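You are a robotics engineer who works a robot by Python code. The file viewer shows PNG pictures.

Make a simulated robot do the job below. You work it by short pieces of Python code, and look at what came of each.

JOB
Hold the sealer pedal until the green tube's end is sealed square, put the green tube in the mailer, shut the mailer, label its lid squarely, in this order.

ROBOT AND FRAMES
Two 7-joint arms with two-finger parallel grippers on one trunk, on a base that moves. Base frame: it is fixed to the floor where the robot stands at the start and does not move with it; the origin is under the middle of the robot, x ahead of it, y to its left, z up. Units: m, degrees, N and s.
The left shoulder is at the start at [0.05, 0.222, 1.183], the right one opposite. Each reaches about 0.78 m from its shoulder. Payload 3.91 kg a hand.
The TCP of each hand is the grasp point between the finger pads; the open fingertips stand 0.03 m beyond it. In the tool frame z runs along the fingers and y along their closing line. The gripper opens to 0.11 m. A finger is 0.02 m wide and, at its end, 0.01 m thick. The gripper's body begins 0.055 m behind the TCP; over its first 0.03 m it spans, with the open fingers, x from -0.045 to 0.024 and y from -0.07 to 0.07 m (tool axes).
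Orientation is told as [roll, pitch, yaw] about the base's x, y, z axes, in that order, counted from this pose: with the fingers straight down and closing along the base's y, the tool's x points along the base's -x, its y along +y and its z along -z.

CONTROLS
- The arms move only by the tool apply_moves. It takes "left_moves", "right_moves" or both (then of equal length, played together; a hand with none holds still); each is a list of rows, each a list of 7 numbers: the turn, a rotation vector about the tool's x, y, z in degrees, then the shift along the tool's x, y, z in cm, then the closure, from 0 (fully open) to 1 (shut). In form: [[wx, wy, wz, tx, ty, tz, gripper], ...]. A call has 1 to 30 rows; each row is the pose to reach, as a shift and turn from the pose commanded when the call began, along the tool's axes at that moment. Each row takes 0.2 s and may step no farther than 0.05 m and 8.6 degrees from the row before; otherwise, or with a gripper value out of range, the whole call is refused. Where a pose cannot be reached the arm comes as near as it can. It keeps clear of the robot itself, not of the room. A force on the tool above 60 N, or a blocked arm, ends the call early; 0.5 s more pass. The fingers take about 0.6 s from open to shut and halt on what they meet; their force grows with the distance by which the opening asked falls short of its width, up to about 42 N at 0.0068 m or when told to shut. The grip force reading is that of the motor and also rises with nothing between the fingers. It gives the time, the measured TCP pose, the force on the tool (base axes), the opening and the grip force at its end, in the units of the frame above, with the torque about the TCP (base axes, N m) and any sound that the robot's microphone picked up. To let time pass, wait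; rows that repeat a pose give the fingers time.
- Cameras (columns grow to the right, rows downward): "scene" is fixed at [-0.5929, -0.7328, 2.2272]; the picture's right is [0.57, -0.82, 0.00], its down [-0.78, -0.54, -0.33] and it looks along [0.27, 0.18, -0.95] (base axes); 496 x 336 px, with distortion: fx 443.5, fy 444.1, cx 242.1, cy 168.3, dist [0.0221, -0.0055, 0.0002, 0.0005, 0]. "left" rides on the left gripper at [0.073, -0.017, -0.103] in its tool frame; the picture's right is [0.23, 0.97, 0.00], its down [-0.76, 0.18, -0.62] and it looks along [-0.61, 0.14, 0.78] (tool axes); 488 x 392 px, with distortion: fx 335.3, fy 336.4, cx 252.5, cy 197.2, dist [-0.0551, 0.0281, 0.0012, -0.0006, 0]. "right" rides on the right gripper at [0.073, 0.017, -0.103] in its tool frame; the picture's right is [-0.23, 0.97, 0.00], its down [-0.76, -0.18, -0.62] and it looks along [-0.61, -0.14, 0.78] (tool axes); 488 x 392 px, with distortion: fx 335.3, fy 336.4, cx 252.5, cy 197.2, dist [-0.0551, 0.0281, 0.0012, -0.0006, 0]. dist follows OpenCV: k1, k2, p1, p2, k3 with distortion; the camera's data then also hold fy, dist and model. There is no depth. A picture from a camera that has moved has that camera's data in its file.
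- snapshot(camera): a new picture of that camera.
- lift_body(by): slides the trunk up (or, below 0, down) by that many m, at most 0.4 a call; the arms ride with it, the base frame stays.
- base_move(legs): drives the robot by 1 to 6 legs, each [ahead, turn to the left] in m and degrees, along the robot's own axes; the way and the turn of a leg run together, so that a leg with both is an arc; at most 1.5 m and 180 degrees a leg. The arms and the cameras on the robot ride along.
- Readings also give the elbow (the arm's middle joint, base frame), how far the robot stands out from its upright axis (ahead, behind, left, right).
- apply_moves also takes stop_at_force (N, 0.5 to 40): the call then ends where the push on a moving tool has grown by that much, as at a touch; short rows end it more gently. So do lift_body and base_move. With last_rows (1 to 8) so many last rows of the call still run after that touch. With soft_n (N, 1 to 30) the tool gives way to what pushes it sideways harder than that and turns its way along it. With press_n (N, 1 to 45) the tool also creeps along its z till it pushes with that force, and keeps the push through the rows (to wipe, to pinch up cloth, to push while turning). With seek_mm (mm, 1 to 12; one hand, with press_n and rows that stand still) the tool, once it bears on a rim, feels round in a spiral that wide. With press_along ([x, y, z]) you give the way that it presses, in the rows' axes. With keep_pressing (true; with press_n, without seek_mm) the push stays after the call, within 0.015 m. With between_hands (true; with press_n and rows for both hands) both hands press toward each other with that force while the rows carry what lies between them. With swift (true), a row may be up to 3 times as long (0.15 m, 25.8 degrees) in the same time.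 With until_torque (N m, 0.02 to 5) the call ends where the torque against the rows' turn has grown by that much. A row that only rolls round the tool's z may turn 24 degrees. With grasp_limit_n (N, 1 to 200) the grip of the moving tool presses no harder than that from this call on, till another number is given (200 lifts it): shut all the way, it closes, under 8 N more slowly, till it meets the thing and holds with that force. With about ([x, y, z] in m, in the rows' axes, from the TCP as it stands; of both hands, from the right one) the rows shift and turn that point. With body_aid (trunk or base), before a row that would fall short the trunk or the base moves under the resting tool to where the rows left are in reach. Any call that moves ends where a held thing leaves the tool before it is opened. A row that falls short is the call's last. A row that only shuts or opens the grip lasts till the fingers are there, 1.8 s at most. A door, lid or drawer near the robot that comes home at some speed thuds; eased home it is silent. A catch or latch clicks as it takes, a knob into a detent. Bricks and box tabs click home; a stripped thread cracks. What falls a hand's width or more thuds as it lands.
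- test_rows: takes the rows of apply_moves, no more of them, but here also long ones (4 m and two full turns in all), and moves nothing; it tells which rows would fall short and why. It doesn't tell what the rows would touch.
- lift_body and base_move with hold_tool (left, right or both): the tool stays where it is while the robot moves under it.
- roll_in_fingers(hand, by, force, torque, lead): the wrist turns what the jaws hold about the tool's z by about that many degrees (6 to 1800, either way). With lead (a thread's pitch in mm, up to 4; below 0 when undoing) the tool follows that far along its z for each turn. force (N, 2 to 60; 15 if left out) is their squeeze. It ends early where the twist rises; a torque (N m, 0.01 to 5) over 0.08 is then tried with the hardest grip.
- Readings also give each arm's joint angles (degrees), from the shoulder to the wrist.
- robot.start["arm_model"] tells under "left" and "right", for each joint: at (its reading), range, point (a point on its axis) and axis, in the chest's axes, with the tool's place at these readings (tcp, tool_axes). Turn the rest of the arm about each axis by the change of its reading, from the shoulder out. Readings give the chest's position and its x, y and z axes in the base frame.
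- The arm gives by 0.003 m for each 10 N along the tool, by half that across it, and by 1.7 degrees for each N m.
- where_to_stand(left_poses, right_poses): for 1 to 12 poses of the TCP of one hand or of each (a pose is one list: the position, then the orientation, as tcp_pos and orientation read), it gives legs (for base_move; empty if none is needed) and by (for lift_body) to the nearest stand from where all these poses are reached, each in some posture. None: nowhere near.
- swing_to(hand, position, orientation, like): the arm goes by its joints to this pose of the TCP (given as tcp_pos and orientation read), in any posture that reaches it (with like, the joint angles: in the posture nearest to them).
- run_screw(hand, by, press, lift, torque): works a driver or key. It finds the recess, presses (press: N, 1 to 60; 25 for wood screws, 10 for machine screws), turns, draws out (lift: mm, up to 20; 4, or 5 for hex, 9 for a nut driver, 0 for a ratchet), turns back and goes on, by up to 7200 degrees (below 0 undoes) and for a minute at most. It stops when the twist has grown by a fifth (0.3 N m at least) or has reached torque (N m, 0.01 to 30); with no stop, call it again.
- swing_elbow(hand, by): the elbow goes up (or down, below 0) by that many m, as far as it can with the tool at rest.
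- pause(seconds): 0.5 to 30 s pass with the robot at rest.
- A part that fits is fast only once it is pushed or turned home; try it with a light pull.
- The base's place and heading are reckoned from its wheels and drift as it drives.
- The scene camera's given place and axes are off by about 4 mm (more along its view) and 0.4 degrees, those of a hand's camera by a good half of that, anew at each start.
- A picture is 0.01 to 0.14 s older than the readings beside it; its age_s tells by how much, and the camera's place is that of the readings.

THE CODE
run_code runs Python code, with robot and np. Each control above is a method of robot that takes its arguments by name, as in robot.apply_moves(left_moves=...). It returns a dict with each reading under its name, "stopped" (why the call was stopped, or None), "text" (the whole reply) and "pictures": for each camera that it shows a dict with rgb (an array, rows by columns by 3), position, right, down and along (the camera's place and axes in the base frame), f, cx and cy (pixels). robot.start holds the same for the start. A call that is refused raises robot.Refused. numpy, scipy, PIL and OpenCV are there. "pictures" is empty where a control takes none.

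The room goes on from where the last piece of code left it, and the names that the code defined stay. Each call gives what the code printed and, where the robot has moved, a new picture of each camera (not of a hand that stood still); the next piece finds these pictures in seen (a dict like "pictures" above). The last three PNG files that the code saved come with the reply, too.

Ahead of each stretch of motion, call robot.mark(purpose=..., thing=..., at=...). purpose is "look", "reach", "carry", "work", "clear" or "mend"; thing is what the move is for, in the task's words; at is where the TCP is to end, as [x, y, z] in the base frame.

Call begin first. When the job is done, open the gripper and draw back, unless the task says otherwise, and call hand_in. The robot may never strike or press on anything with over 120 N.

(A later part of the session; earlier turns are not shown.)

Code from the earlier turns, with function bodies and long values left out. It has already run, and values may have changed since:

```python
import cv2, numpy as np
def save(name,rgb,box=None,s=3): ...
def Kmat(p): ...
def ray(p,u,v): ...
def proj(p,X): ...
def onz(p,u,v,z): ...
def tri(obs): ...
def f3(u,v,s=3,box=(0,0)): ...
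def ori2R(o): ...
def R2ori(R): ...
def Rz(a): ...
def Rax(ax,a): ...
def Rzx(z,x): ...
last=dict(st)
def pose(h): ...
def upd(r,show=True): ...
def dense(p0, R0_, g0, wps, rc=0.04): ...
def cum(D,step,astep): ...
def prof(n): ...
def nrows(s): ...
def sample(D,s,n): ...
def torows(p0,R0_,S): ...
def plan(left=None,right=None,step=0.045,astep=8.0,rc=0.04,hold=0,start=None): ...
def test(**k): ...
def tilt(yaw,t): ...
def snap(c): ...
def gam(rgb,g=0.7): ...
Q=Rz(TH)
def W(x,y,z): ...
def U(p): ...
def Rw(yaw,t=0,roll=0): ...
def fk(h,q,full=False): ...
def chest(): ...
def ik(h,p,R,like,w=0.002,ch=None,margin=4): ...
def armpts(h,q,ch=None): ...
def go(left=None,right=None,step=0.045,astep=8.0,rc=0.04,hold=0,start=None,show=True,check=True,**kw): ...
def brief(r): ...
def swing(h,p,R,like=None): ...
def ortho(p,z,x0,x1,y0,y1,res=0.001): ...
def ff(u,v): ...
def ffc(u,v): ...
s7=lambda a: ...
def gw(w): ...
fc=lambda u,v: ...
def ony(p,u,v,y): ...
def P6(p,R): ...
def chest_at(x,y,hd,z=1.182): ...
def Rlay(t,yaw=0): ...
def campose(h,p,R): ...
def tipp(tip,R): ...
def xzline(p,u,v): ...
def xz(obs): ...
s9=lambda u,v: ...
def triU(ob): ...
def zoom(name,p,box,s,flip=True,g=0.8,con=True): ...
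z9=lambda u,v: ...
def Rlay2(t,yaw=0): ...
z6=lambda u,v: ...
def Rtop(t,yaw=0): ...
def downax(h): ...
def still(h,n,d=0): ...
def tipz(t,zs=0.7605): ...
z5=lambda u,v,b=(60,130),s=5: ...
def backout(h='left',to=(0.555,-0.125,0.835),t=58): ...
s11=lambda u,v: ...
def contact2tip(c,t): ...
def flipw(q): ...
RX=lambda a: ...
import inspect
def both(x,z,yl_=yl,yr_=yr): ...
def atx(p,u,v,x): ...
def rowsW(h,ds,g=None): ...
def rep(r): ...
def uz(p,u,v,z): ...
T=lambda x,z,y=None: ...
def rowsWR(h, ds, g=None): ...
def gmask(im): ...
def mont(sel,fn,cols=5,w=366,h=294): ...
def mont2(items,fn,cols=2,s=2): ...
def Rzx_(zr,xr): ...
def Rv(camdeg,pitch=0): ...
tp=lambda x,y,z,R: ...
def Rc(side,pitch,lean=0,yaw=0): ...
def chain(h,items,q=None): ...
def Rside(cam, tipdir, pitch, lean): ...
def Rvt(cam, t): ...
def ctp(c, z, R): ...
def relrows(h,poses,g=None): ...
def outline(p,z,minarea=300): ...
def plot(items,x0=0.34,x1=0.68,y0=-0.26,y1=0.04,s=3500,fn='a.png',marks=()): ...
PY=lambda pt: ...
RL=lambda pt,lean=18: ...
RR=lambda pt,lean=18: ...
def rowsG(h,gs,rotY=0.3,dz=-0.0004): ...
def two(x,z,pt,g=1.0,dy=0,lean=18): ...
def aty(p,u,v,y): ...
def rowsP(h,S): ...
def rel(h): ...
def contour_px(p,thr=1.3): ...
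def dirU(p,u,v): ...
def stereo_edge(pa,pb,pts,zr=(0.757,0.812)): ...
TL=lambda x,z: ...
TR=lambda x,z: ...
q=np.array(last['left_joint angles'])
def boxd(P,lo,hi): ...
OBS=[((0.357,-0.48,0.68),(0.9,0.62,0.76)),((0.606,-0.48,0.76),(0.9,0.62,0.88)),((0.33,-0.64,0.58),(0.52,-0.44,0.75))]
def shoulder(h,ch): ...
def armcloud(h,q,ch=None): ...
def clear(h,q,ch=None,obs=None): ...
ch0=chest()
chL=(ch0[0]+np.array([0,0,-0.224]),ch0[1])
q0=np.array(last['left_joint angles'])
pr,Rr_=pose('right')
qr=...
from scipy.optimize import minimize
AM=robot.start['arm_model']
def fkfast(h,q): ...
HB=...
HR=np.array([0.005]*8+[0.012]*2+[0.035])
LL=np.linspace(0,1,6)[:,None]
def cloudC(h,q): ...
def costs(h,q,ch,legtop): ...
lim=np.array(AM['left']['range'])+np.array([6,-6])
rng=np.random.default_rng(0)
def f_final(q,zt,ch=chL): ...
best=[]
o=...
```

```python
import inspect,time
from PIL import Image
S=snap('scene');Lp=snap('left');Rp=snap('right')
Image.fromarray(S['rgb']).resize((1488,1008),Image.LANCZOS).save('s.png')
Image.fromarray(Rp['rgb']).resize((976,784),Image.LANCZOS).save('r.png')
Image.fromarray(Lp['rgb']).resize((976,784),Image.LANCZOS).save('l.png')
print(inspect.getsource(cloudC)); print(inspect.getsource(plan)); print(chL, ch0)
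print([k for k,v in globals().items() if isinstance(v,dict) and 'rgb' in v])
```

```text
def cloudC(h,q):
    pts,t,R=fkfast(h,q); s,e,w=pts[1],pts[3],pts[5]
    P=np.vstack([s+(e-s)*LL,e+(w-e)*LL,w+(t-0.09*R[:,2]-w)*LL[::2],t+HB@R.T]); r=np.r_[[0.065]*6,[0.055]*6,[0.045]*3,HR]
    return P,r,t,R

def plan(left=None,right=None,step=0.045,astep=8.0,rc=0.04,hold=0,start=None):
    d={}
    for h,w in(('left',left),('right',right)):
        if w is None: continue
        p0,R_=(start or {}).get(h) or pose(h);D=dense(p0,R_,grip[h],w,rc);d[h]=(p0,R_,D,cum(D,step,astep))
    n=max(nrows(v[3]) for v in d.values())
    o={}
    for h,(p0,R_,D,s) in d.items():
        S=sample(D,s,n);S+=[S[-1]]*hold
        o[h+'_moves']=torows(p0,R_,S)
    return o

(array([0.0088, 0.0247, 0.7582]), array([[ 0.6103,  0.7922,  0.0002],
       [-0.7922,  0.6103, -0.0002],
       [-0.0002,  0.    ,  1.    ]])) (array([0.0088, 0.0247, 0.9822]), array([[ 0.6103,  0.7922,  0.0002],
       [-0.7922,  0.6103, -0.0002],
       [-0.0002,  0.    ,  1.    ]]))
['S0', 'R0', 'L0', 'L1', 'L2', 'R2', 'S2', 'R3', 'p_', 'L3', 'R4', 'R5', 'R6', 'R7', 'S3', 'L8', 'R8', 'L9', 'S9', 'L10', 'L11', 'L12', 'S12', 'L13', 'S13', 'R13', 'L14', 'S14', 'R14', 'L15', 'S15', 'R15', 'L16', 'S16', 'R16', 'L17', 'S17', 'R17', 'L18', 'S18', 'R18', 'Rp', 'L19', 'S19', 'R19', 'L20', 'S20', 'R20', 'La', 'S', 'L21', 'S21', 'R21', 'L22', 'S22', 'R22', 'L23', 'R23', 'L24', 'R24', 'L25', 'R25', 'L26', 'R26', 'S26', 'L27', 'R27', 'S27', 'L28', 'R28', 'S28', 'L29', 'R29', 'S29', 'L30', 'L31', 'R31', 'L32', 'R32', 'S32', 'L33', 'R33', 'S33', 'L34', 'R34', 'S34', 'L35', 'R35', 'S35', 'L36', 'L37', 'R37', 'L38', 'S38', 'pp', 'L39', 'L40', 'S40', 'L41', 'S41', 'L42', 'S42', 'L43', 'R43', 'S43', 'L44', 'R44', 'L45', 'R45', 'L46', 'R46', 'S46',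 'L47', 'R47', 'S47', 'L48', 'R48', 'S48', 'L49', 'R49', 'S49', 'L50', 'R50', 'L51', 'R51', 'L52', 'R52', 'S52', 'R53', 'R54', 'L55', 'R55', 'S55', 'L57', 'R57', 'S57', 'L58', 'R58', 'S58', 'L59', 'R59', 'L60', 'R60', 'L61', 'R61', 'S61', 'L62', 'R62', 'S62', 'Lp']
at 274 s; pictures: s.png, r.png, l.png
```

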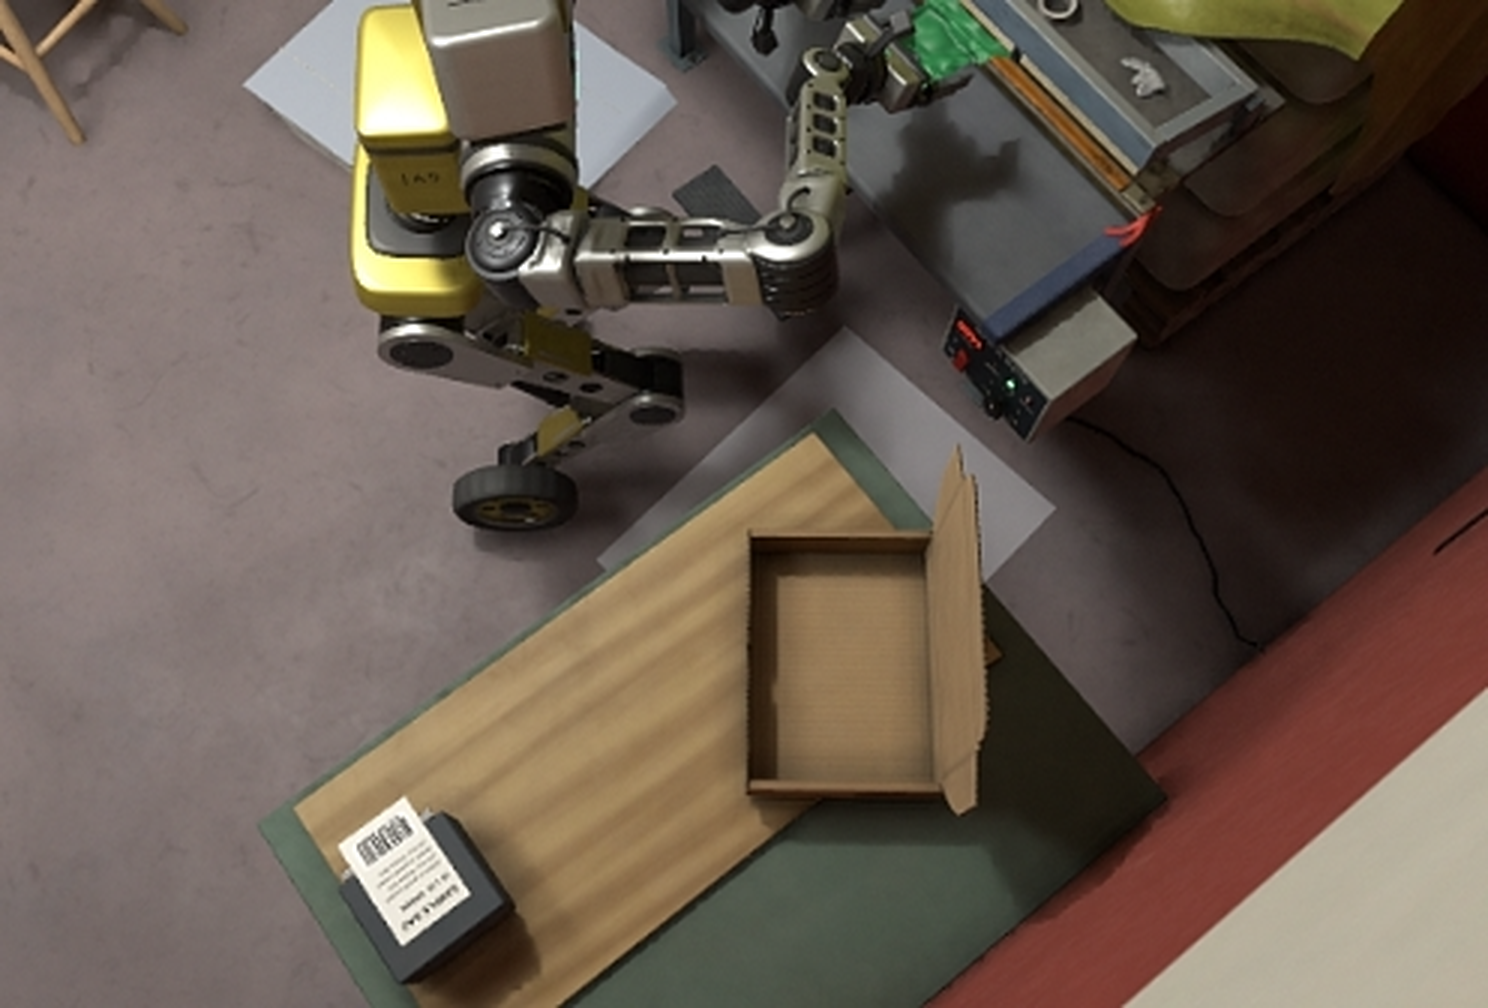

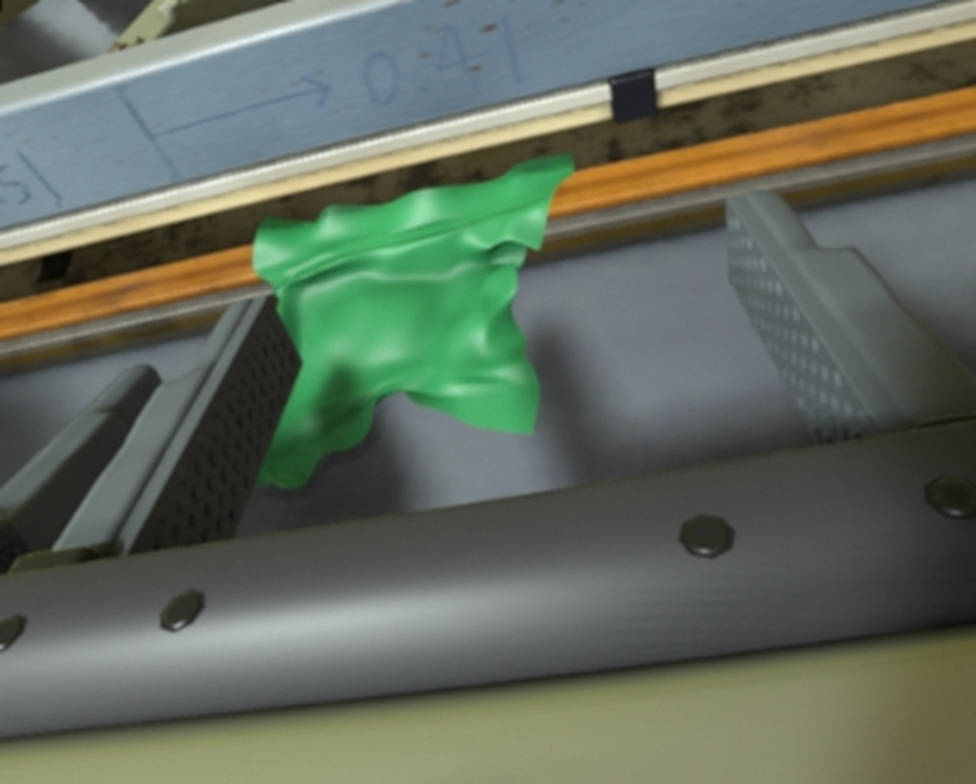

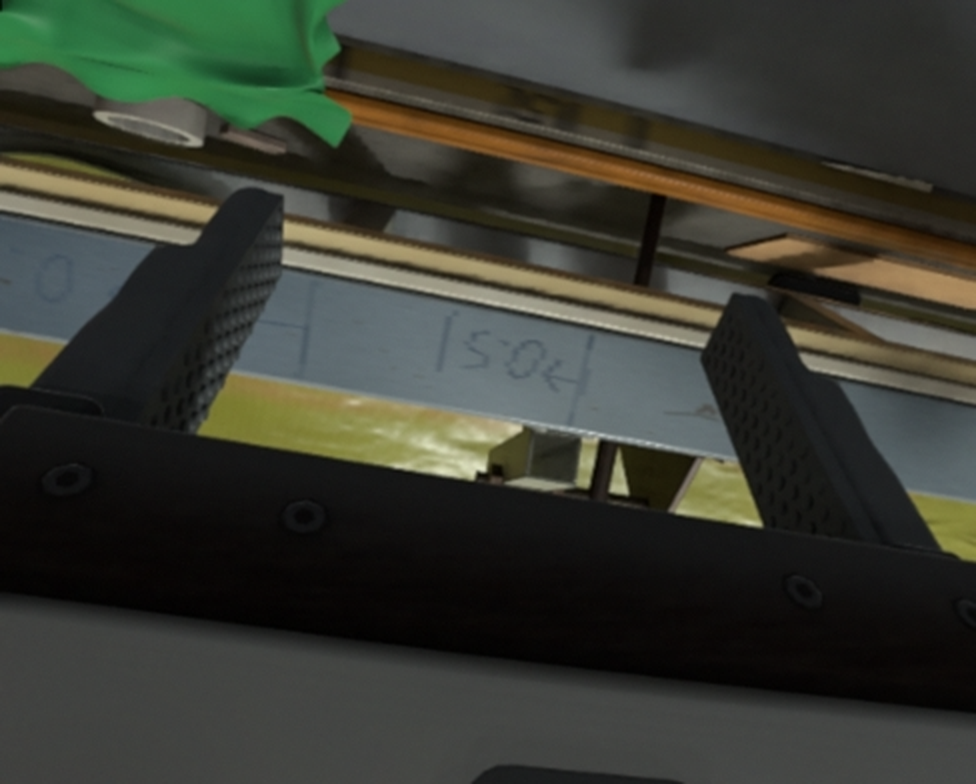

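```python
from scipy.optimize import differential_evolution, minimize
qP=np.array([-22,50,-18,88,-113,39,-58.])
print(costs('left',qP,chL,0.45)[:3])
def seg(qa,qb,ch,legtop,n=14,skip0=False):
    res=[];T=[]
    for s in np.linspace(0,1,n):
        e,m,t,R=costs('left',qa+(qb-qa)*s,ch,legtop);res.append((e,m));T.append(t)
    T=np.array(T);res=np.array(res)
    d=T[-1]-T[0];u=np.clip(((T-T[0])@d)/max(d@d,1e-9),0,1);dev=np.linalg.norm(T-T[0]-u[:,None]*d,axis=1).max()
    sink=min(T[0,2],T[-1,2])-T[:,2].min()
    return res,dev,sink,np.linalg.norm(np.diff(T,axis=0),axis=1).sum(),T
print(costs('left',q0,ch0,0.5)[:3])
def crouch(q):
    return np.array([costs('left',q,(ch0[0]+np.array([0,0,-z]),ch0[1]),0.55-0.45*z)[:2] for z in (0,0.11,0.224)])
def obj1(qa,det=False):
    r1,d1,s1,l1,T1=seg(q0,qa,ch0,0.55,16); r2,d2,s2,l2,T2=seg(qa,qP,chL,0.45,8); c=crouch(qa)
    tgt=np.r_[0.03,0.035,0.04,0.05,[0.06]*12]
    pen=np.maximum(0,tgt-r1[:,0]).sum()+np.maximum(0,0.03-r1[:,1]).sum()+np.maximum(0,0.06-r2).sum()+np.maximum(0,0.06-c).sum()
    pen+=max(0,d1-0.17)+max(0,d2-0.17)+max(0,s1-0.03)+max(0,s2-0.03)
    if det: print(r1.round(3).T,r2.round(3).T,c.round(3).T,d1,d2,s1,s2,l1,l2,T1.round(2),T2.round(2),sep='\n')
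    return 20*pen+l1+l2+0.002*(np.abs(qa-q0).max()+np.abs(qa-qP).max())
t0=time.time();obj1(qP*0.5+q0*0.5);print(time.time()-t0)
res=differential_evolution(obj1,[(a+5,b-5) for a,b in lim],maxiter=35,popsize=10,seed=1,polish=False,tol=1e-3)
print(res.x.round(0),res.fun,time.time()-t0);obj1(res.x,True)
```

```text
(np.float64(0.07873024893046052), np.float64(0.07978593080332785), array([0.4138, 0.1735, 0.2096]))
(np.float64(0.04815791231925817), np.float64(0.12455357051719024), array([ 0.5029, -0.024 ,  0.8438]))
0.021305322647094727
[ 150.   19. -118.  109.  -92.   21.   43.] 12.726104829486582 44.23889756202698
[[0.048 0.057 0.059 0.064 0.071 0.079 0.091 0.104 0.12  0.138 0.159 0.181 0.206 0.227 0.227 0.227]
 [0.125 0.131 0.135 0.133 0.129 0.124 0.119 0.114 0.108 0.103 0.096 0.09  0.084 0.077 0.071 0.065]]
[[ 0.088  0.037 -0.032 -0.065 -0.03   0.015  0.053  0.079]
 [ 0.065  0.088  0.109  0.118  0.092 -0.005 -0.012  0.08 ]]
[[0.227 0.155 0.088]
 [0.065 0.065 0.065]]
0.05523163307285961
0.19104234795347505
0.0
0.0
0.42955606465823754
0.9405116843618158
[[ 0.5  -0.02  0.84]
 [ 0.5  -0.05  0.85]
 [ 0.5  -0.07  0.86]
 [ 0.49 -0.09  0.87]
 [ 0.48 -0.11  0.88]
 [ 0.47 -0.13  0.89]
 [ 0.46 -0.15  0.9 ]
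 [ 0.45 -0.17  0.92]
 [ 0.44 -0.19  0.93]
 [ 0.42 -0.21  0.95]
 [ 0.41 -0.22  0.97]
 [ 0.39 -0.24  0.99]
 [ 0.37 -0.25  1.01]
 [ 0.35 -0.27  1.04]
 [ 0.33 -0.28  1.06]
 [ 0.31 -0.29  1.09]]
[[ 0.31 -0.29  0.86]
 [ 0.31 -0.31  0.81]
 [ 0.34 -0.32  0.76]
 [ 0.4  -0.31  0.68]
 [ 0.46 -0.26  0.56]
 [ 0.48 -0.16  0.42]
 [ 0.47 -0.01  0.29]
 [ 0.41  0.17  0.21]]
at 274 s; pictures: none, as the robot has not moved
```

```python
from scipy.optimize import least_squares
def resid(x,det=False):
    qa,qb=x[:7],x[7:14]
    r1,d1,s1,l1,T1=seg(q0,qa,ch0,0.55,10); r2,d2,s2,l2,T2=seg(qa,qb,ch0,0.55,10); r3,d3,s3,l3,T3=seg(qb,qP,chL,0.45,5); c=crouch(qb)
    tgt=np.r_[0.03,0.04,0.05,[0.06]*7]
    pen=np.r_[np.maximum(0,tgt-r1[:,0]),np.maximum(0,0.05-r1[:,1]),np.maximum(0,0.06-r2).ravel(),np.maximum(0,0.06-r3).ravel(),np.maximum(0,0.06-c).ravel(),
      max(0,d1-0.16),max(0,d2-0.16),max(0,d3-0.16),max(0,s1-0.03),max(0,s2-0.03),max(0,s3-0.03),np.maximum(0,-0.06-T1[:,1])]
    if det: print(r1.round(3).T,r2.round(3).T,r3.round(3).T,c.round(3).T,np.round([d1,d2,d3,s1,s2,s3,l1,l2,l3],3),T1.round(2).T,T2.round(2).T,T3.round(2).T,sep='\n')
    return np.r_[60*pen,l1,l2,l3,0.003*(qa-q0),0.003*(qb-qa),0.003*(qP-qb)]
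best=[]
t0=time.time()
for qa0,qb0 in [([40,100,-100,130,-130,70,-60],[-35,40,-18,95,-113,39,-58]),([0,90,-70,130,-130,70,-60],[-30,40,-18,90,-113,39,-58]),([-30,75,-50,130,-130,70,-60],[-30,45,-18,88,-113,39,-58]),([60,100,-60,130,-130,70,-60],[-40,45,-18,95,-113,39,-58])]:
    s=least_squares(resid,np.r_[qa0,qb0].astype(float),bounds=(np.r_[lim[:,0],lim[:,0]]+5,np.r_[lim[:,1],lim[:,1]]-4),max_nfev=25,diff_step=None,x_scale=10)
    print(s.x.round(0),round(s.cost,3),round(time.time()-t0));best.append((s.cost,s.x))
best.sort(key=lambda a:a[0]);_=resid(best[0][1],True)
```

```text
[  31.  136. -114.  134.  -23.   41.  -85.  -52.   70.  -90.   87. -147.   12.  -78.] 74.949 6
[ -55.   92.  -52.  134. -151.   73. -158.  -51.   63.  -28.  100. -131.   39.  -80.] 60.537 12
[ -54.   94.  -52.  134. -148.   69. -157.  -46.   59.  -37.   83.  -94.  -39.  -18.] 61.135 17
[  64.   72.  -42.  128. -105.   85. -122.  -54.   48.  -19.   77. -114.   15.   10.] 103.553 20
[[ 0.048 -0.012 -0.026 -0.042 -0.01   0.004  0.024  0.046  0.066  0.081]
 [ 0.125  0.117  0.074  0.02   0.022  0.018  0.034  0.057  0.08   0.104]]
[[0.081 0.074 0.067 0.062 0.059 0.058 0.058 0.058 0.059 0.059]
 [0.104 0.098 0.095 0.089 0.088 0.08  0.079 0.082 0.067 0.061]]
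[[0.06  0.068 0.075 0.078 0.079]
 [0.058 0.06  0.06  0.053 0.08 ]]
[[0.059 0.058 0.06 ]
 [0.061 0.061 0.058]]
[0.167 0.023 0.02  0.074 0.    0.019 0.751 0.235 0.299]
[[ 0.5   0.48  0.44  0.39  0.34  0.29  0.24  0.2   0.16  0.13]
 [-0.02  0.    0.04  0.09  0.15  0.21  0.28  0.35  0.41  0.45]
 [ 0.84  0.76  0.69  0.63  0.59  0.57  0.56  0.58  0.6   0.64]]
[[0.13 0.13 0.13 0.13 0.13 0.14 0.14 0.15 0.17 0.18]
 [0.45 0.45 0.44 0.42 0.41 0.4  0.39 0.37 0.36 0.35]
 [0.64 0.61 0.58 0.56 0.54 0.51 0.49 0.47 0.45 0.44]]
[[0.18 0.24 0.3  0.35 0.41]
 [0.35 0.31 0.26 0.22 0.17]
 [0.21 0.2  0.19 0.2  0.21]]
at 274 s; pictures: none, as the robot has not moved
```

```python
rng=np.random.default_rng(0)
def objA(qa,det=False):
    r1,d1,s1,l1,T1=seg(q0,qa,ch0,0.55,10)
    qb=np.array([-40,58,-25,92,-120,39,-70.])
    r2,d2,s2,l2,T2=seg(qa,qb,ch0,0.55,10)
    tgt=np.r_[0.03,0.04,0.04,[0.05]*7]
    pen=np.maximum(0,tgt-r1[:,0]).sum()+np.maximum(0,0.04-r1[:,1]).sum()+np.maximum(0,0.05-r2).sum()+max(0,d1-0.18)+max(0,d2-0.18)+max(0,s1-0.04)+max(0,s2-0.04)+np.maximum(0,-0.06-T1[:,1]).sum()
    return 20*pen+l1+l2+0.002*(np.abs(qa-q0).max()+np.abs(qa-qb).max())
t0=time.time()
res=differential_evolution(objA,[(-20,160),(60,137),(-137,60),(15,134),(-154,0),(-60,105),(-162,60)],maxiter=45,popsize=10,seed=2,polish=False,tol=1e-3)
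print(res.x.round(0),res.fun,time.time()-t0)
s=least_squares(resid,np.r_[res.x,[-40,58,-25,92,-120,39,-70.]],bounds=(np.r_[lim[:,0],lim[:,0]]+3,np.r_[lim[:,1],lim[:,1]]-3),max_nfev=30,x_scale=10)
print(s.x.round(0),s.cost);_=resid(s.x,True)
```

```text
[  11.  120.   32.  133.  -74.  104. -138.] 11.027714379449442 41.91623663902283
[   5.  119.   42.  134.  -76.  104. -132.  -54.   52.  -12.  100. -131.   40.  -73.] 80.68874966251578
[[0.048 0.044 0.043 0.052 0.066 0.069 0.085 0.118 0.158 0.199]
 [0.125 0.134 0.148 0.163 0.171 0.178 0.179 0.159 0.123 0.076]]
[[ 0.199  0.133  0.071  0.049 -0.012 -0.006 -0.045 -0.055 -0.029  0.052]
 [ 0.076  0.14   0.189  0.194  0.196  0.194  0.158  0.127  0.091  0.056]]
[[0.11  0.103 0.096 0.088 0.079]
 [0.056 0.058 0.051 0.053 0.08 ]]
[[0.052 0.086 0.11 ]
 [0.056 0.056 0.056]]
[0.112 0.205 0.013 0.006 0.    0.01  0.381 0.833 0.237]
[[ 0.5   0.5   0.5   0.51  0.51  0.51  0.5   0.48  0.46  0.43]
 [-0.02 -0.01  0.03  0.07  0.11  0.15  0.17  0.18  0.16  0.13]
 [ 0.84  0.84  0.84  0.85  0.87  0.9   0.94  0.98  1.02  1.04]]
[[0.43 0.47 0.51 0.53 0.54 0.53 0.48 0.42 0.33 0.23]
 [0.13 0.12 0.12 0.13 0.15 0.17 0.21 0.24 0.28 0.31]
 [1.04 1.   0.94 0.86 0.78 0.69 0.6  0.53 0.47 0.43]]
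[[0.23 0.27 0.32 0.37 0.41]
 [0.31 0.28 0.25 0.21 0.17]
 [0.2  0.19 0.19 0.2  0.21]]
at 274 s; pictures: none, as the robot has not moved
```

```python
def ok(q,m=0.04):
    e,me,t,R=costs('left',q,ch0,0.55)
    return e>m and me>0.04 and t[1]>-0.06
def okseg(a,b,m=0.04):
    n=int(np.abs(a-b).max()/5)+2
    return all(ok(a+(b-a)*s,m) for s in np.linspace(0,1,n)[1:])
def rrt(a,b,rng,N=3000):
    Ta=[(a,-1)];Tb=[(b,-1)];wv=np.array([1,1,.8,.8,.3,.4,.2])
    def ext(T,q,full):
        i=int(np.argmin([np.linalg.norm((n[0]-q)*wv) for n in T]));c=T[i][0]
        while True:
            d=q-c;L=np.linalg.norm(d*wv)
            if L<1e-6: return i,True
            nq=c+d*min(1,15/L)
            if not okseg(c,nq): return i,False
            T.append((nq,i));i=len(T)-1;c=nq
            if not full: return i,False
    for k in range(N):
        q=rng.uniform(lim[:,0]+4,lim[:,1]-4);A,B=(Ta,Tb) if k%2==0 else (Tb,Ta)
        i,_=ext(A,q,False);j,d=ext(B,A[i][0],True)
        if d:
            if k%2:i,j=j,i
            P=[]
            while i>=0:P.append(Ta[i][0]);i=Ta[i][1]
            P=P[::-1]
            while j>=0:P.append(Tb[j][0]);j=Tb[j][1]
            return P
def short(P):
    o=[P[0]];i=0
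    while i<len(P)-1:
        for j in range(len(P)-1,i,-1):
            if j==i+1 or okseg(P[i],P[j]):break
        o.append(P[j]);i=j
    return o
qb=np.array([-46,52,-15,96,-125,40,-70.]);print(ok(qb),crouch(qb))
paths=[];t0=time.time()
for sd in range(6):
    P=rrt(q0,qb,np.random.default_rng(sd))
    if P is None: print('none');continue
    P=short(P);paths.append(P);print(len(P),round(time.time()-t0))
    for q in P: print('   ',q.round(0),costs('left',q,ch0,0.55)[2].round(2))
    if time.time()-t0>80:break
```

```text
False [[0.0303 0.059 ]
 [0.0722 0.059 ]
 [0.1028 0.0538]]
9 7
    [ 104.   47. -113.  133. -142.  104.  -60.] [ 0.5  -0.02  0.84]
    [ 86.  73. -41. 115. -96.  75. -29.] [0.55 0.01 1.09]
    [ -2. 112. -24.  42. -26. -23.  32.] [0.77 0.59 1.16]
    [ -8. 115. -77.  41.  11. -26.  16.] [0.63 0.77 1.06]
    [ -22.  106. -108.   62.    7.    0.   72.] [0.35 0.82 0.8 ]
    [ -28.   80. -116.   80.   -3.   47.   79.] [-0.05  0.55  0.69]
    [ -40.   51.  -45.   78. -108.    3.  -15.] [0.15 0.32 0.36]
    [ -41.   53.  -30.   88. -110.   40.  -68.] [0.17 0.31 0.4 ]
    [ -46.   52.  -15.   96. -125.   40.  -70.] [0.26 0.28 0.42]
none
9 30
    [ 104.   47. -113.  133. -142.  104.  -60.] [ 0.5  -0.02  0.84]
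    [ 102.   56.  -88.  119. -107.   90.  -27.] [ 0.51 -0.05  0.9 ]
    [ 97.  74. -69. 110. -77.  72.  -7.] [ 0.53 -0.01  0.99]
    [ -6.  62. 102.  45.  42.  35.  51.] [0.43 0.81 1.04]
    [-38.  53. 104.  47. -33. -13.  24.] [0.43 0.87 0.93]
    [-33.  24. 101.  42. -27. -54.  54.] [0.08 0.75 0.55]
    [-34.  20.  11.  59.  -4.   7. -19.] [0.38 0.35 0.34]
    [ -44.   54.  -30.   88. -118.   31.  -51.] [0.17 0.32 0.39]
    [ -46.   52.  -15.   96. -125.   40.  -70.] [0.26 0.28 0.42]
11 37
    [ 104.   47. -113.  133. -142.  104.  -60.] [ 0.5  -0.02  0.84]
    [118.  53. -90. 110. -92.  93. -54.] [ 0.52 -0.05  0.99]
    [113.  65. -62. 100. -92.  69. -36.] [ 0.57 -0.02  1.19]
    [-35.  68. 105.  98.  16. -48. -54.] [0.54 0.57 1.25]
    [-32.  18. 100.  69.  19.   4.  -1.] [0.31 0.79 0.76]
    [-40.  26.  77.  45. -26. -22.  36.] [0.25 0.8  0.58]
    [-28.  18.  20.  67. -28.  11. -14.] [0.49 0.3  0.42]
    [-46.  65. -45.  87. -42.  16. -58.] [0.14 0.34 0.43]
    [-46.  65. -36.  86. -74.  40. -59.] [0.14 0.36 0.45]
    [ -46.   55.  -30.   91. -102.   39.  -80.] [0.14 0.31 0.42]
    [ -46.   52.  -15.   96. -125.   40.  -70.] [0.26 0.28 0.42]
9 46
    [ 104.   47. -113.  133. -142.  104.  -60.] [ 0.5  -0.02  0.84]
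    [100.  64. -57. 121. -81.  84. -23.] [ 0.44 -0.04  1.04]
    [ 42. 124. -72.  47.  70. -24. -23.] [0.55 0.79 1.07]
    [-22. 109. -96.  73.  36. -46. -37.] [0.38 0.81 0.87]
    [-35. 108. -96.  83.  26. -46. -44.] [0.33 0.79 0.85]
    [-31.  92. -91.  99.  45. -60.  19.] [0.13 0.68 0.7 ]
    [-40.  46. -24.  77. -89.   9. -59.] [0.29 0.28 0.36]
    [ -41.   49.  -27.   87. -124.   24.  -55.] [0.23 0.27 0.38]
    [ -46.   52.  -15.   96. -125.   40.  -70.] [0.26 0.28 0.42]
9 51
    [ 104.   47. -113.  133. -142.  104.  -60.] [ 0.5  -0.02  0.84]
    [ 107.   60.  -75.  116. -101.   86.  -38.] [ 0.52 -0.05  1.  ]
    [ 16.  86.  37.  79. -46.  18.   9.] [0.66 0.31 1.32]
    [-36.  47. 100.  67.  31. -32. -44.] [0.5  0.79 0.91]
    [-41.  36.  98.  58.  34. -41. -55.] [0.37 0.81 0.72]
    [-35.  21.  81.  33. -33. -22. -76.] [0.13 0.76 0.49]
    [-37.  35. -10.  69. -42.  -0.  -2.] [0.37 0.31 0.36]
    [ -42.   51.  -28.   87. -123.   27.  -49.] [0.21 0.3  0.38]
    [ -46.   52.  -15.   96. -125.   40.  -70.] [0.26 0.28 0.42]
at 274 s; pictures: none, as the robot has not moved
```

```python
def mk(ch1,legtop):
    def f(qb,det=False):
        r1,d1,s1,l1,T1=seg(q0,qb,ch1,legtop,14); r3,d3,s3,l3,T3=seg(qb,qP,chL,0.45,6); c=crouch(qb)
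        tgt=np.r_[0.03,0.04,[0.05]*12]
        pen=np.r_[np.maximum(0,tgt-r1[:,0]),np.maximum(0,0.05-r1[:,1]),np.maximum(0,0.05-r3).ravel(),np.maximum(0,0.05-c).ravel(),max(0,d1-0.18),max(0,d3-0.18),max(0,s1-0.04),max(0,s3-0.04)]
        if det: print(r1.round(3).T,r3.round(3).T,c.round(3).T,np.round([d1,d3,s1,s3,l1,l3],3),T1.round(2).T,T3.round(2).T,sep='\n')
        return np.r_[60*pen,l1,l3,0.003*(qb-q0),0.003*(qP-qb)]
    return f
out={}
for nm,ch1,lt in [('up.176',(ch0[0]+np.array([0,0,.176]),ch0[1]),0.62),('up.25',(ch0[0]+np.array([0,0,.25]),ch0[1]),0.65),('turn25',(ch0[0],ch0[1]@Rz(25)),0.55),('turn40',(ch0[0],ch0[1]@Rz(40)),0.55),('back.15',(ch0[0]-0.15*ch0[1][:,0],ch0[1]),0.55),('back.22',(ch0[0]-0.22*ch0[1][:,0],ch0[1]),0.55)]:
    f=mk(ch1,lt);bb=[]
    for qb0 in ([-50,60,-28,100,-131,39,-80],[-40,50,-40,70,-113,20,-58]):
        s=least_squares(f,np.array(qb0,float),bounds=(lim[:,0]+4,lim[:,1]-4),max_nfev=25,x_scale=10);bb.append((s.cost,s.x))
    bb.sort(key=lambda a:a[0]);out[nm]=(f,bb[0][1]);print(nm,bb[0][1].round(0),round(bb[0][0],2))
```

```text
up.176 [ -56.   69.  -27.  105. -123.   92.   33.] 38.76
up.25 [ -55.   49.    3.   90.  -97.  102. -152.] 8.89
turn25 [ -56.   70.  -12.  134. -141.  105. -148.] 46.59
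turn40 [ -50.   67.  -32.   99. -154.  102. -111.] 31.41
back.15 [ -55.   69.  -26.   98. -139.   83. -107.] 25.34
back.22 [ -56.   66.  -19.  106. -152.  101. -146.] 6.17
at 274 s; pictures: none, as the robot has not moved
```

```python
def mkN(ch1,legtop,n):
    def f(x,det=False):
        qs=[q0]+[x[7*i:7*i+7] for i in range(n)];o=[];L=[]
        for i in range(n):
            r,d,s,l,T=seg(qs[i],qs[i+1],ch1,legtop,9)
            tgt=np.r_[0.03,0.04,[0.055]*7] if i==0 else 0.055
            o+=[np.maximum(0,tgt-r[:,0]),np.maximum(0,0.05-r[:,1]),[max(0,d-0.17),max(0,s-0.03)],np.maximum(0,-0.06-T[:,1])]
            L+=[[l],0.003*(qs[i+1]-qs[i])]
            if det: print(r.round(3).T,np.round([d,s,l],3),T.round(2).T,sep='\n')
        r3,d3,s3,l3,T3=seg(qs[-1],qP,chL,0.45,5); c=crouch(qs[-1])
        o+=[np.maximum(0,0.05-r3).ravel(),np.maximum(0,0.05-c).ravel(),[max(0,d3-0.17),max(0,s3-0.03)]];L+=[[l3],0.003*(qP-qs[-1])]
        if det: print(r3.round(3).T,c.round(3).T,np.round([d3,s3,l3],3),T3.round(2).T,sep='\n')
        return np.r_[60*np.concatenate(o),np.concatenate(L)]
    return f
def run(f,seed,nf=30):
    x=np.array(seed,float).ravel();n=len(x)//7
    lo=np.tile(lim[:,0]+4,n);hi=np.tile(lim[:,1]-4,n)
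    s=least_squares(f,np.clip(x,lo+.1,hi-.1),bounds=(lo,hi),max_nfev=nf,x_scale=10);return s
t0=time.time();outs={}
qb=[-45,58,-28,92,-120,39,-70]
chU=(ch0[0]+np.array([0,0,.176]),ch0[1])
for nm,ch1,lt,seed in [('up2a',chU,0.62,[[-20,80,-50,130,-130,70,-60],qb]),('up2b',chU,0.62,[[-50,50,0,130,-130,70,-60],qb]),('up2c',chU,0.62,[[10,110,-100,100,-130,70,-60],qb]),
    ('n3a',ch0,0.55,[[20,110,20,133,-90,100,-100],[-55,60,50,133,-90,100,-100],qb]),
    ('n3b',ch0,0.55,[[40,120,-70,110,-130,70,-60],[-30,110,-110,90,-130,50,-60],qb]),
    ('n3c',ch0,0.55,[[0,90,30,133,-130,70,-60],[-50,50,70,110,-130,50,-60],qb])]:
    f=mkN(ch1,lt,len(seed));s=run(f,seed);outs[nm]=(f,s.x);print(nm,s.x.reshape(-1,7).round(0).tolist(),round(s.cost,2),round(time.time()-t0))
```

```text
up2a [[11.0, 84.0, -49.0, 134.0, -81.0, 103.0, -116.0], [-50.0, 65.0, -30.0, 112.0, -142.0, 88.0, -105.0]] 0.38 6
up2b [[-46.0, 72.0, 17.0, 134.0, -81.0, 105.0, -49.0], [-56.0, 68.0, -41.0, 105.0, -141.0, 105.0, -12.0]] 0.69 11
up2c [[61.0, 99.0, -107.0, 130.0, -58.0, 80.0, -1.0], [-53.0, 68.0, -56.0, 101.0, -139.0, 87.0, -86.0]] 0.86 16
n3a [[29.0, 84.0, 19.0, 132.0, -104.0, 81.0, -108.0], [-55.0, 53.0, 45.0, 134.0, -59.0, 10.0, -146.0], [-55.0, 70.0, -60.0, 96.0, -152.0, 4.0, -65.0]] 56.29 30
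n3b [[70.0, 129.0, -65.0, 117.0, -100.0, 91.0, -44.0], [-47.0, 119.0, -102.0, 75.0, -142.0, 80.0, -86.0], [-46.0, 66.0, -49.0, 105.0, -143.0, 89.0, -79.0]] 19.78 45
n3c [[11.0, 79.0, 36.0, 133.0, -111.0, 83.0, -63.0], [-55.0, 53.0, 77.0, 119.0, -130.0, 38.0, -57.0], [-49.0, 59.0, -45.0, 88.0, -128.0, 25.0, -73.0]] 80.65 57
at 274 s; pictures: none, as the robot has not moved
```

```python
f,x=outs['up2a'];_=f(x,True)
qa_,qb_=x[:7],x[7:]
for a,b,ch_,lt in [(q0,qa_,chU,0.62),(qa_,qb_,chU,0.62),(qb_,qP,chL,0.45)]:
    r,d,s,l,T=seg(a,b,ch_,lt,30);print(r.min(0).round(3),round(d,3),round(s,3))
for z in np.linspace(0.176,-0.224,9): print(round(z,2),np.round(costs('left',qb_,(ch0[0]+np.array([0,0,z]),ch0[1]),0.55+0.45*z)[:2],3),end='; ')
pR,RR=pose('right');qr=np.array(last['right_joint angles'])
for z in [0.06,0.12,0.176]:
    ch_=(ch0[0]+np.array([0,0,z]),ch0[1]);qr,e1,e2=ik('right',pR,RR,qr,ch=ch_);print('\n',z,qr.round(0),round(e1,2),round(e2,2),round(clear('right',qr,ch_),3))
```

```text
[[0.134 0.111 0.117 0.08  0.058 0.055 0.081 0.105 0.124]
 [0.125 0.125 0.112 0.093 0.081 0.077 0.05  0.052 0.056]]
[0.077 0.026 0.421]
[[ 0.5   0.48  0.45  0.41  0.38  0.34  0.31  0.28  0.26]
 [-0.02  0.    0.04  0.07  0.11  0.14  0.18  0.21  0.23]
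 [ 1.02  0.97  0.92  0.89  0.87  0.86  0.86  0.87  0.88]]
[[0.124 0.095 0.075 0.058 0.054 0.055 0.055 0.062 0.081]
 [0.056 0.051 0.05  0.055 0.063 0.073 0.081 0.088 0.094]]
[0.048 0.    0.298]
[[0.26 0.26 0.25 0.24 0.23 0.22 0.2  0.18 0.16]
 [0.23 0.24 0.26 0.27 0.3  0.32 0.35 0.39 0.42]
 [0.88 0.85 0.82 0.79 0.77 0.75 0.73 0.72 0.71]]
[[0.051 0.06  0.07  0.076 0.079]
 [0.074 0.059 0.05  0.05  0.08 ]]
[[0.064 0.05  0.051]
 [0.093 0.079 0.074]]
[0.052 0.006 0.389]
[[0.16 0.2  0.25 0.33 0.41]
 [0.42 0.37 0.3  0.23 0.17]
 [0.31 0.26 0.22 0.2  0.21]]
[0.052 0.047] 0.078 0.027
[0.053 0.047] 0.048 0.0
[0.051 0.049] 0.052 0.007
0.18 [0.081 0.094]; 0.13 [0.067 0.094]; 0.08 [0.066 0.094]; 0.03 [0.064 0.094]; -0.02 [0.062 0.092]; -0.07 [0.059 0.085]; -0.12 [0.049 0.077]; -0.17 [0.049 0.074]; -0.22 [0.051 0.074]; 
 0.06 [  87.   17. -101.  101. -160.   50.   82.] 0.14 1.15 0.086

 0.12 [  75.   16.  -95.   95. -160.   47.   71.] 0.66 5.7 0.083

 0.176 [  11.  -19.  -16.   89. -160.   43.  -34.] 0.85 7.48 0.084
at 274 s; pictures: none, as the robot has not moved
```

```python
def fkroom(h,q,ch=None):
    c,Rc=ch or chest();_,t,R=fkfast(h,q);return c+Rc@t,Rc@R
pP,RP=fkroom('left',qP,chL)
robot.mark(purpose='reach',thing='sealer pedal',at=[float(v) for v in pP])
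r=upd(robot.lift_body(by=0.176),False);brief(r)
print(last['chest position'])
p,R=fkroom('left',qa_);r=swing('left',p,R,qa_)
print(last['chest position'],qa_.round(0))
```

```text
t 276.4 stopped: None
left U [ 0.5024 -0.0232  1.0201] ori [  0.4 -57.8  -0.6] F [-1.   0.1 -0.1] w 0.0998 g 0.1 q [104.2, 46.6, -113.8, 132.9, -141.7, 104.1, -60.1]
right U [ 0.4837 -0.1979  1.0564] ori [ -0.3  65.  179.8] F [ 0.3 -0.   0.3] w 0.0998 g 0.1 q [104.7, 14.7, -109.9, 102.8, -151.7, 45.7, 92.0]
[0.0092, 0.0265, 1.1571]
t 279.9 stopped: None
left U [0.2567 0.2332 0.8826] ori [ 17.4  50.  -12.2] F [0.1 0.4 0.6] w 0.0998 g 0.1 q [13.5, 83.9, -51.4, 133.5, -81.7, 102.1, -116.2]
right U [ 0.4836 -0.198   1.0568] ori [ -0.3  65.  179.8] F [-0.7  0.5  0.1] w 0.0998 g 0.2 q [104.5, 14.7, -109.9, 102.8, -152.0, 45.7, 92.1]
[0.0075, 0.0257, 1.1598] [  11.   84.  -49.  134.  -81.  103. -116.]
at 280 s; pictures: scene, right, left
```

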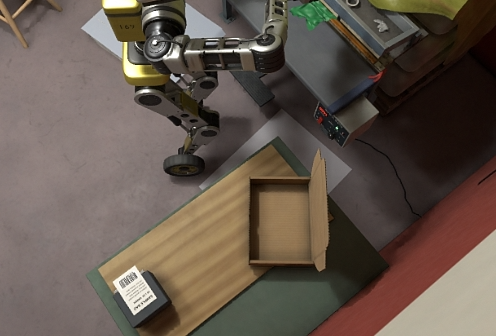

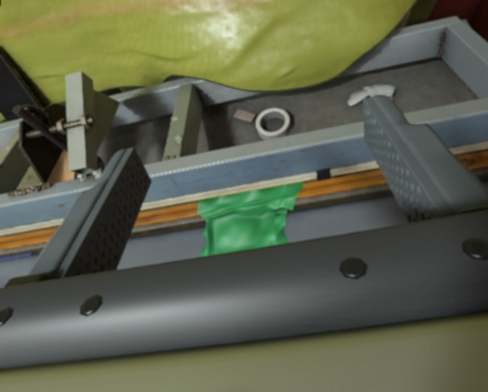

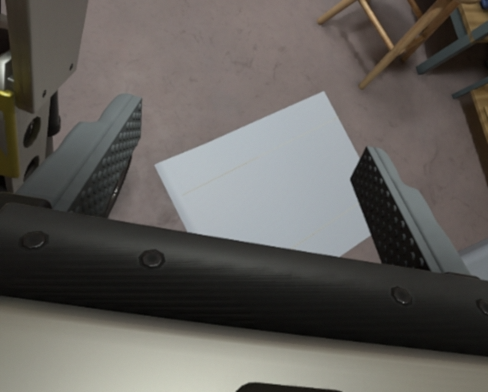

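```python
p,R=fkroom('left',qb_);r=swing('left',p,R,qb_)
print(qb_.round(0))
ql=np.array(last['left_joint angles']);c,Rc=chest()
for z in np.linspace(0,-0.4,9): print(round(z,2),np.round(costs('left',ql,(c+np.array([0,0,z]),Rc),0.62+0.45*z)[:2],3),end='; ')
Lp=snap('left');Image.fromarray(Lp['rgb']).resize((976,784),Image.LANCZOS).save('l.png')
```

```text
t 282.5 stopped: None
left U [0.1579 0.4258 0.7121] ori [49.  27.6  7. ] F [ 0.5  0.2 -0.7] w 0.0998 g 0.1 q [-50.5, 65.9, -30.3, 112.5, -142.1, 87.6, -104.3]
right U [ 0.4837 -0.1981  1.0568] ori [ -0.3  65.  179.8] F [-0.9  0.  -0.4] w 0.0998 g 0.1 q [104.6, 14.7, -109.9, 102.8, -151.9, 45.7, 92.1]
[ -50.   65.  -30.  112. -142.   88. -105.]
0.0 [0.084 0.095]; -0.05 [0.069 0.095]; -0.1 [0.066 0.095]; -0.15 [0.064 0.095]; -0.2 [0.061 0.093]; -0.25 [0.058 0.091]; -0.3 [0.046 0.081]; -0.35 [0.046 0.075]; -0.4 [0.048 0.075];
at 282 s; pictures: scene, left, l.png
```

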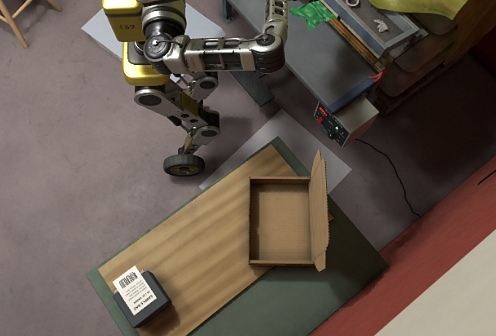

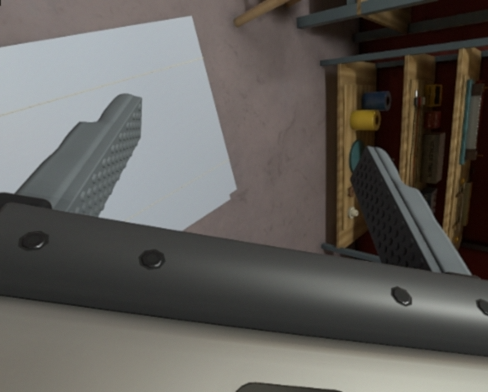

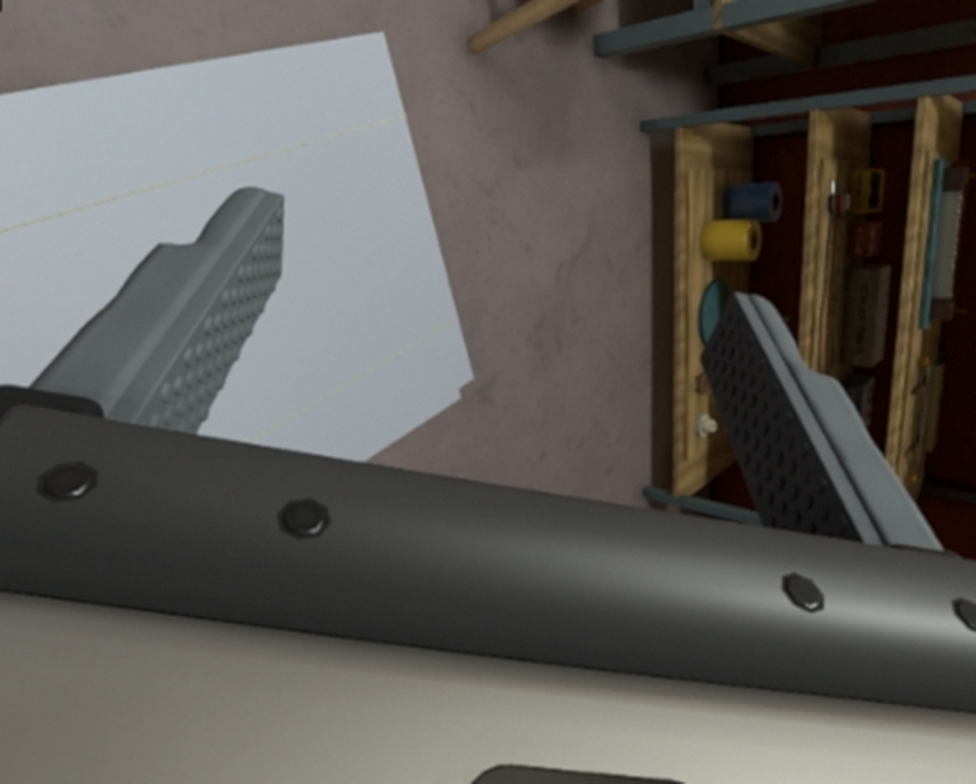

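```python
r=upd(robot.lift_body(by=-0.172),False);brief(r);print(last['trunk travel left (down, up)'] if 'trunk travel left (down, up)' in last else [k for k in last])
dn=[v for k,v in last.items() if k.startswith('trunk')][0][0]
r=upd(robot.lift_body(by=max(dn,-0.228),hold_tool='right'),False);brief(r);print(last['chest position'],last['right_elbow'],last['left_elbow'])
```

```text
t 284.8 stopped: None
left U [0.1589 0.4249 0.5419] ori [48.9 27.6  7. ] F [ 0.9 -0.   0.3] w 0.0998 g 0.1 q [-51.4, 65.3, -28.8, 112.7, -142.5, 88.2, -104.9]
right U [ 0.4827 -0.1966  0.8846] ori [ -0.4  64.9 179.7] F [ 0.4  0.1 -1.3] w 0.0998 g 0.1 q [104.8, 14.7, -110.0, 102.8, -151.8, 45.7, 92.2]
[-0.228, 0.254]
t 288.8 stopped: None
left U [0.1588 0.4249 0.3126] ori [48.9 27.6  7. ] F [ 0.1 -0.4  0.5] w 0.0998 g 0.1 q [-51.3, 65.3, -28.9, 112.7, -142.4, 88.1, -104.9]
right U [ 0.4818 -0.1979  0.8851] ori [ -0.3  65.  179.8] F [ 0.2 -0.  -0.1] w 0.0998 g 0.1 q [130.9, 14.0, -101.4, 88.4, -100.9, 43.6, 58.4]
[0.0098, 0.0259, 0.758] [-0.0424, -0.3601, 0.9504] [0.37, 0.3559, 0.6616]
at 289 s; pictures: scene, right, left
```

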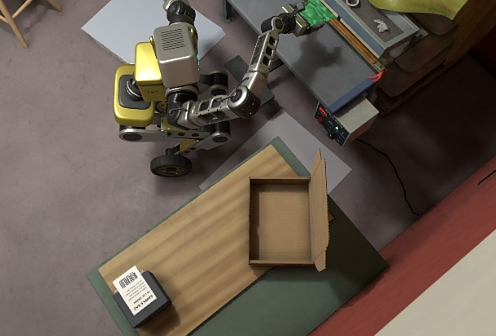

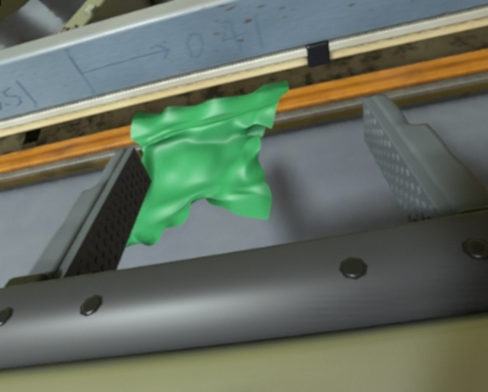

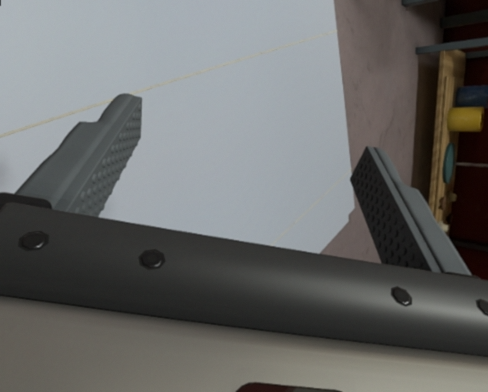

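```python
S=seen['scene'];Image.fromarray(S['rgb'][0:170,100:360]).resize((1300,850),Image.LANCZOS).save('s.png')
ql=np.array(last['left_joint angles']);chN=chest()
print(Q.T@RP)
pH=W(0.412,0.178,0.235)
qH,e1,e2=ik('left',pH,RP,qP);print(qH.round(0),e1,e2,costs('left',qH,chN,0.45)[:2])
r_,d,s,l,T=seg(ql,qH,chN,0.45,12);print(r_.round(3).T,d,s,T.round(2).T,sep='\n')
q=qH
for z in [0.2,0.17,0.14,0.11,0.08,0.05]:
    q,e1,e2=ik('left',W(0.412,0.175,z),RP,q);print(z,q.round(0),round(e1,2),round(e2,2),np.round(costs('left',q,chN,0.45)[:2],3),armpts('left',q)[0].round(2))
```

```text
[[ 0.0164 -0.9998  0.0116]
 [-0.9291 -0.0195 -0.3694]
 [ 0.3695 -0.0048 -0.9292]]
[ -26.   54.  -15.   94. -113.   40.  -54.] 0.00018245485684857852 0.0005167473198314171 (np.float64(0.06966327474036438), np.float64(0.08092532344597864))
[[0.05  0.052 0.054 0.056 0.059 0.061 0.063 0.065 0.068 0.069 0.069 0.07 ]
 [0.074 0.071 0.064 0.057 0.053 0.05  0.049 0.05  0.053 0.052 0.069 0.081]]
0.05123106108050855
0.012908601008753795
[[0.16 0.17 0.18 0.2  0.22 0.24 0.26 0.29 0.32 0.35 0.38 0.41]
 [0.43 0.41 0.38 0.36 0.34 0.31 0.29 0.26 0.24 0.22 0.2  0.18]
 [0.31 0.29 0.28 0.26 0.25 0.24 0.23 0.22 0.22 0.22 0.23 0.23]]
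0.2 [ -21.   49.  -19.   86. -113.   39.  -60.] 0.0 0.0 [0.081 0.078] [0.25 0.39 0.56]
0.17 [ -17.   44.  -21.   78. -111.   37.  -66.] 0.0 0.0 [0.086 0.078] [0.24 0.38 0.54]
0.14 [ -13.   40.  -22.   68. -108.   36.  -74.] 0.0 0.0 [0.091 0.078] [0.24 0.35 0.53]
0.11 [  -9.   34.  -22.   57. -104.   35.  -84.] 0.0 0.0 [0.094 0.077] [0.24 0.33 0.51]
0.08 [ -3.  28. -20.  43. -99.  35. -98.] 0.0 0.0 [0.093 0.077] [0.25 0.29 0.49]
0.05 [  12.   20.  -12.   11.  -90.   36. -127.] 0.02 0.03 [0.08  0.041] [0.29 0.22 0.49]
at 289 s; pictures: s.png
```

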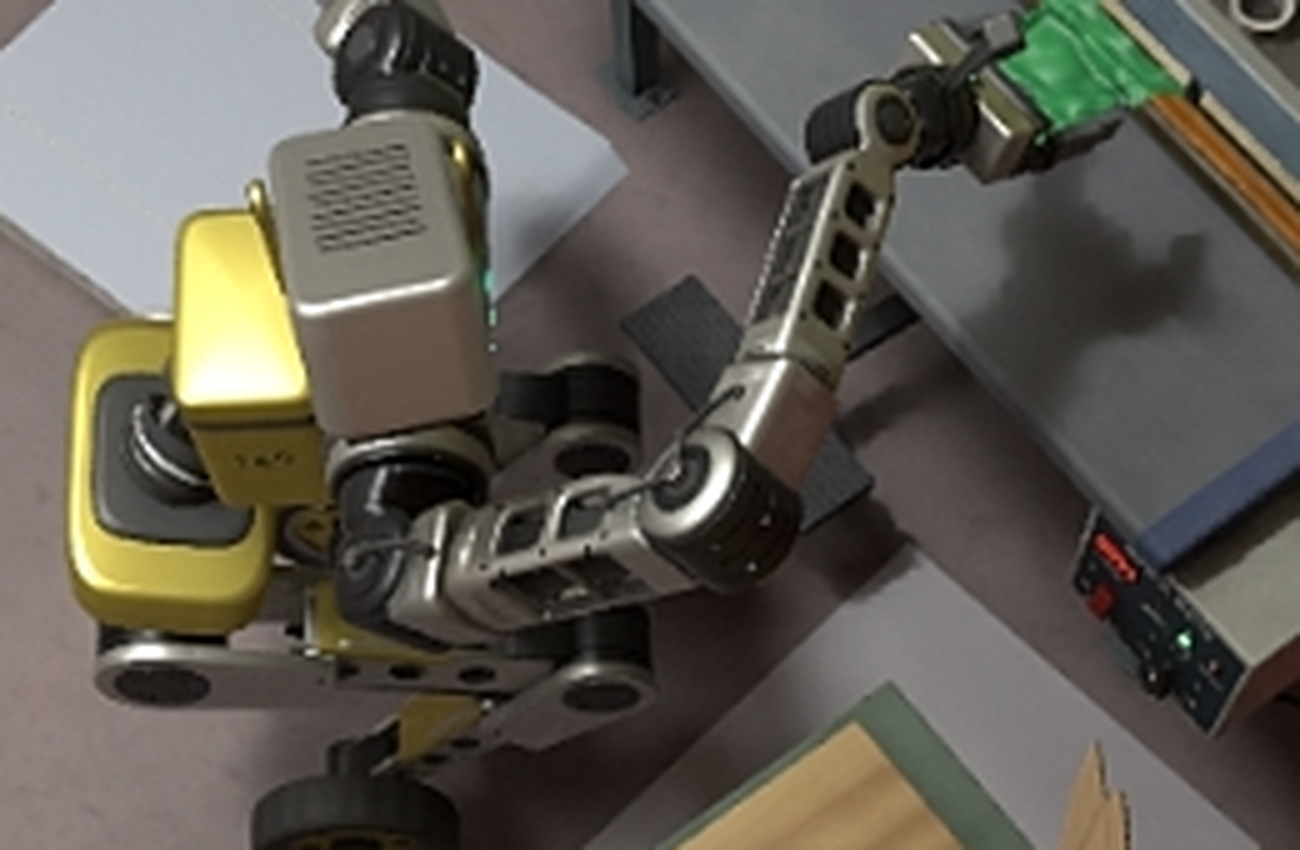

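```python
robot.mark(purpose='reach',thing='sealer pedal',at=[float(v) for v in pH])
r=swing('left',pH,RP,qH)
Lp=snap('left');S=snap('scene')
Image.fromarray(Lp['rgb']).resize((976,784),Image.LANCZOS).save('l.png')
Image.fromarray(S['rgb'][0:170,100:360]).resize((1300,850),Image.LANCZOS).save('s.png')
```

```text
t 290.8 stopped: None
left U [0.4112 0.1778 0.2349] ori [-0.4 21.8 91.1] F [ 0.3 -0.1  0.7] w 0.0998 g 0.1 q [-26.2, 54.8, -16.0, 94.4, -112.6, 38.5, -53.4]
right U [ 0.4821 -0.1974  0.8856] ori [ -0.3  65.  179.8] F [-0.3  0.   0.8] w 0.0998 g 0.0 q [130.9, 14.0, -101.5, 88.4, -100.9, 43.6, 58.4]
at 291 s; pictures: scene, left, l.png, s.png
```

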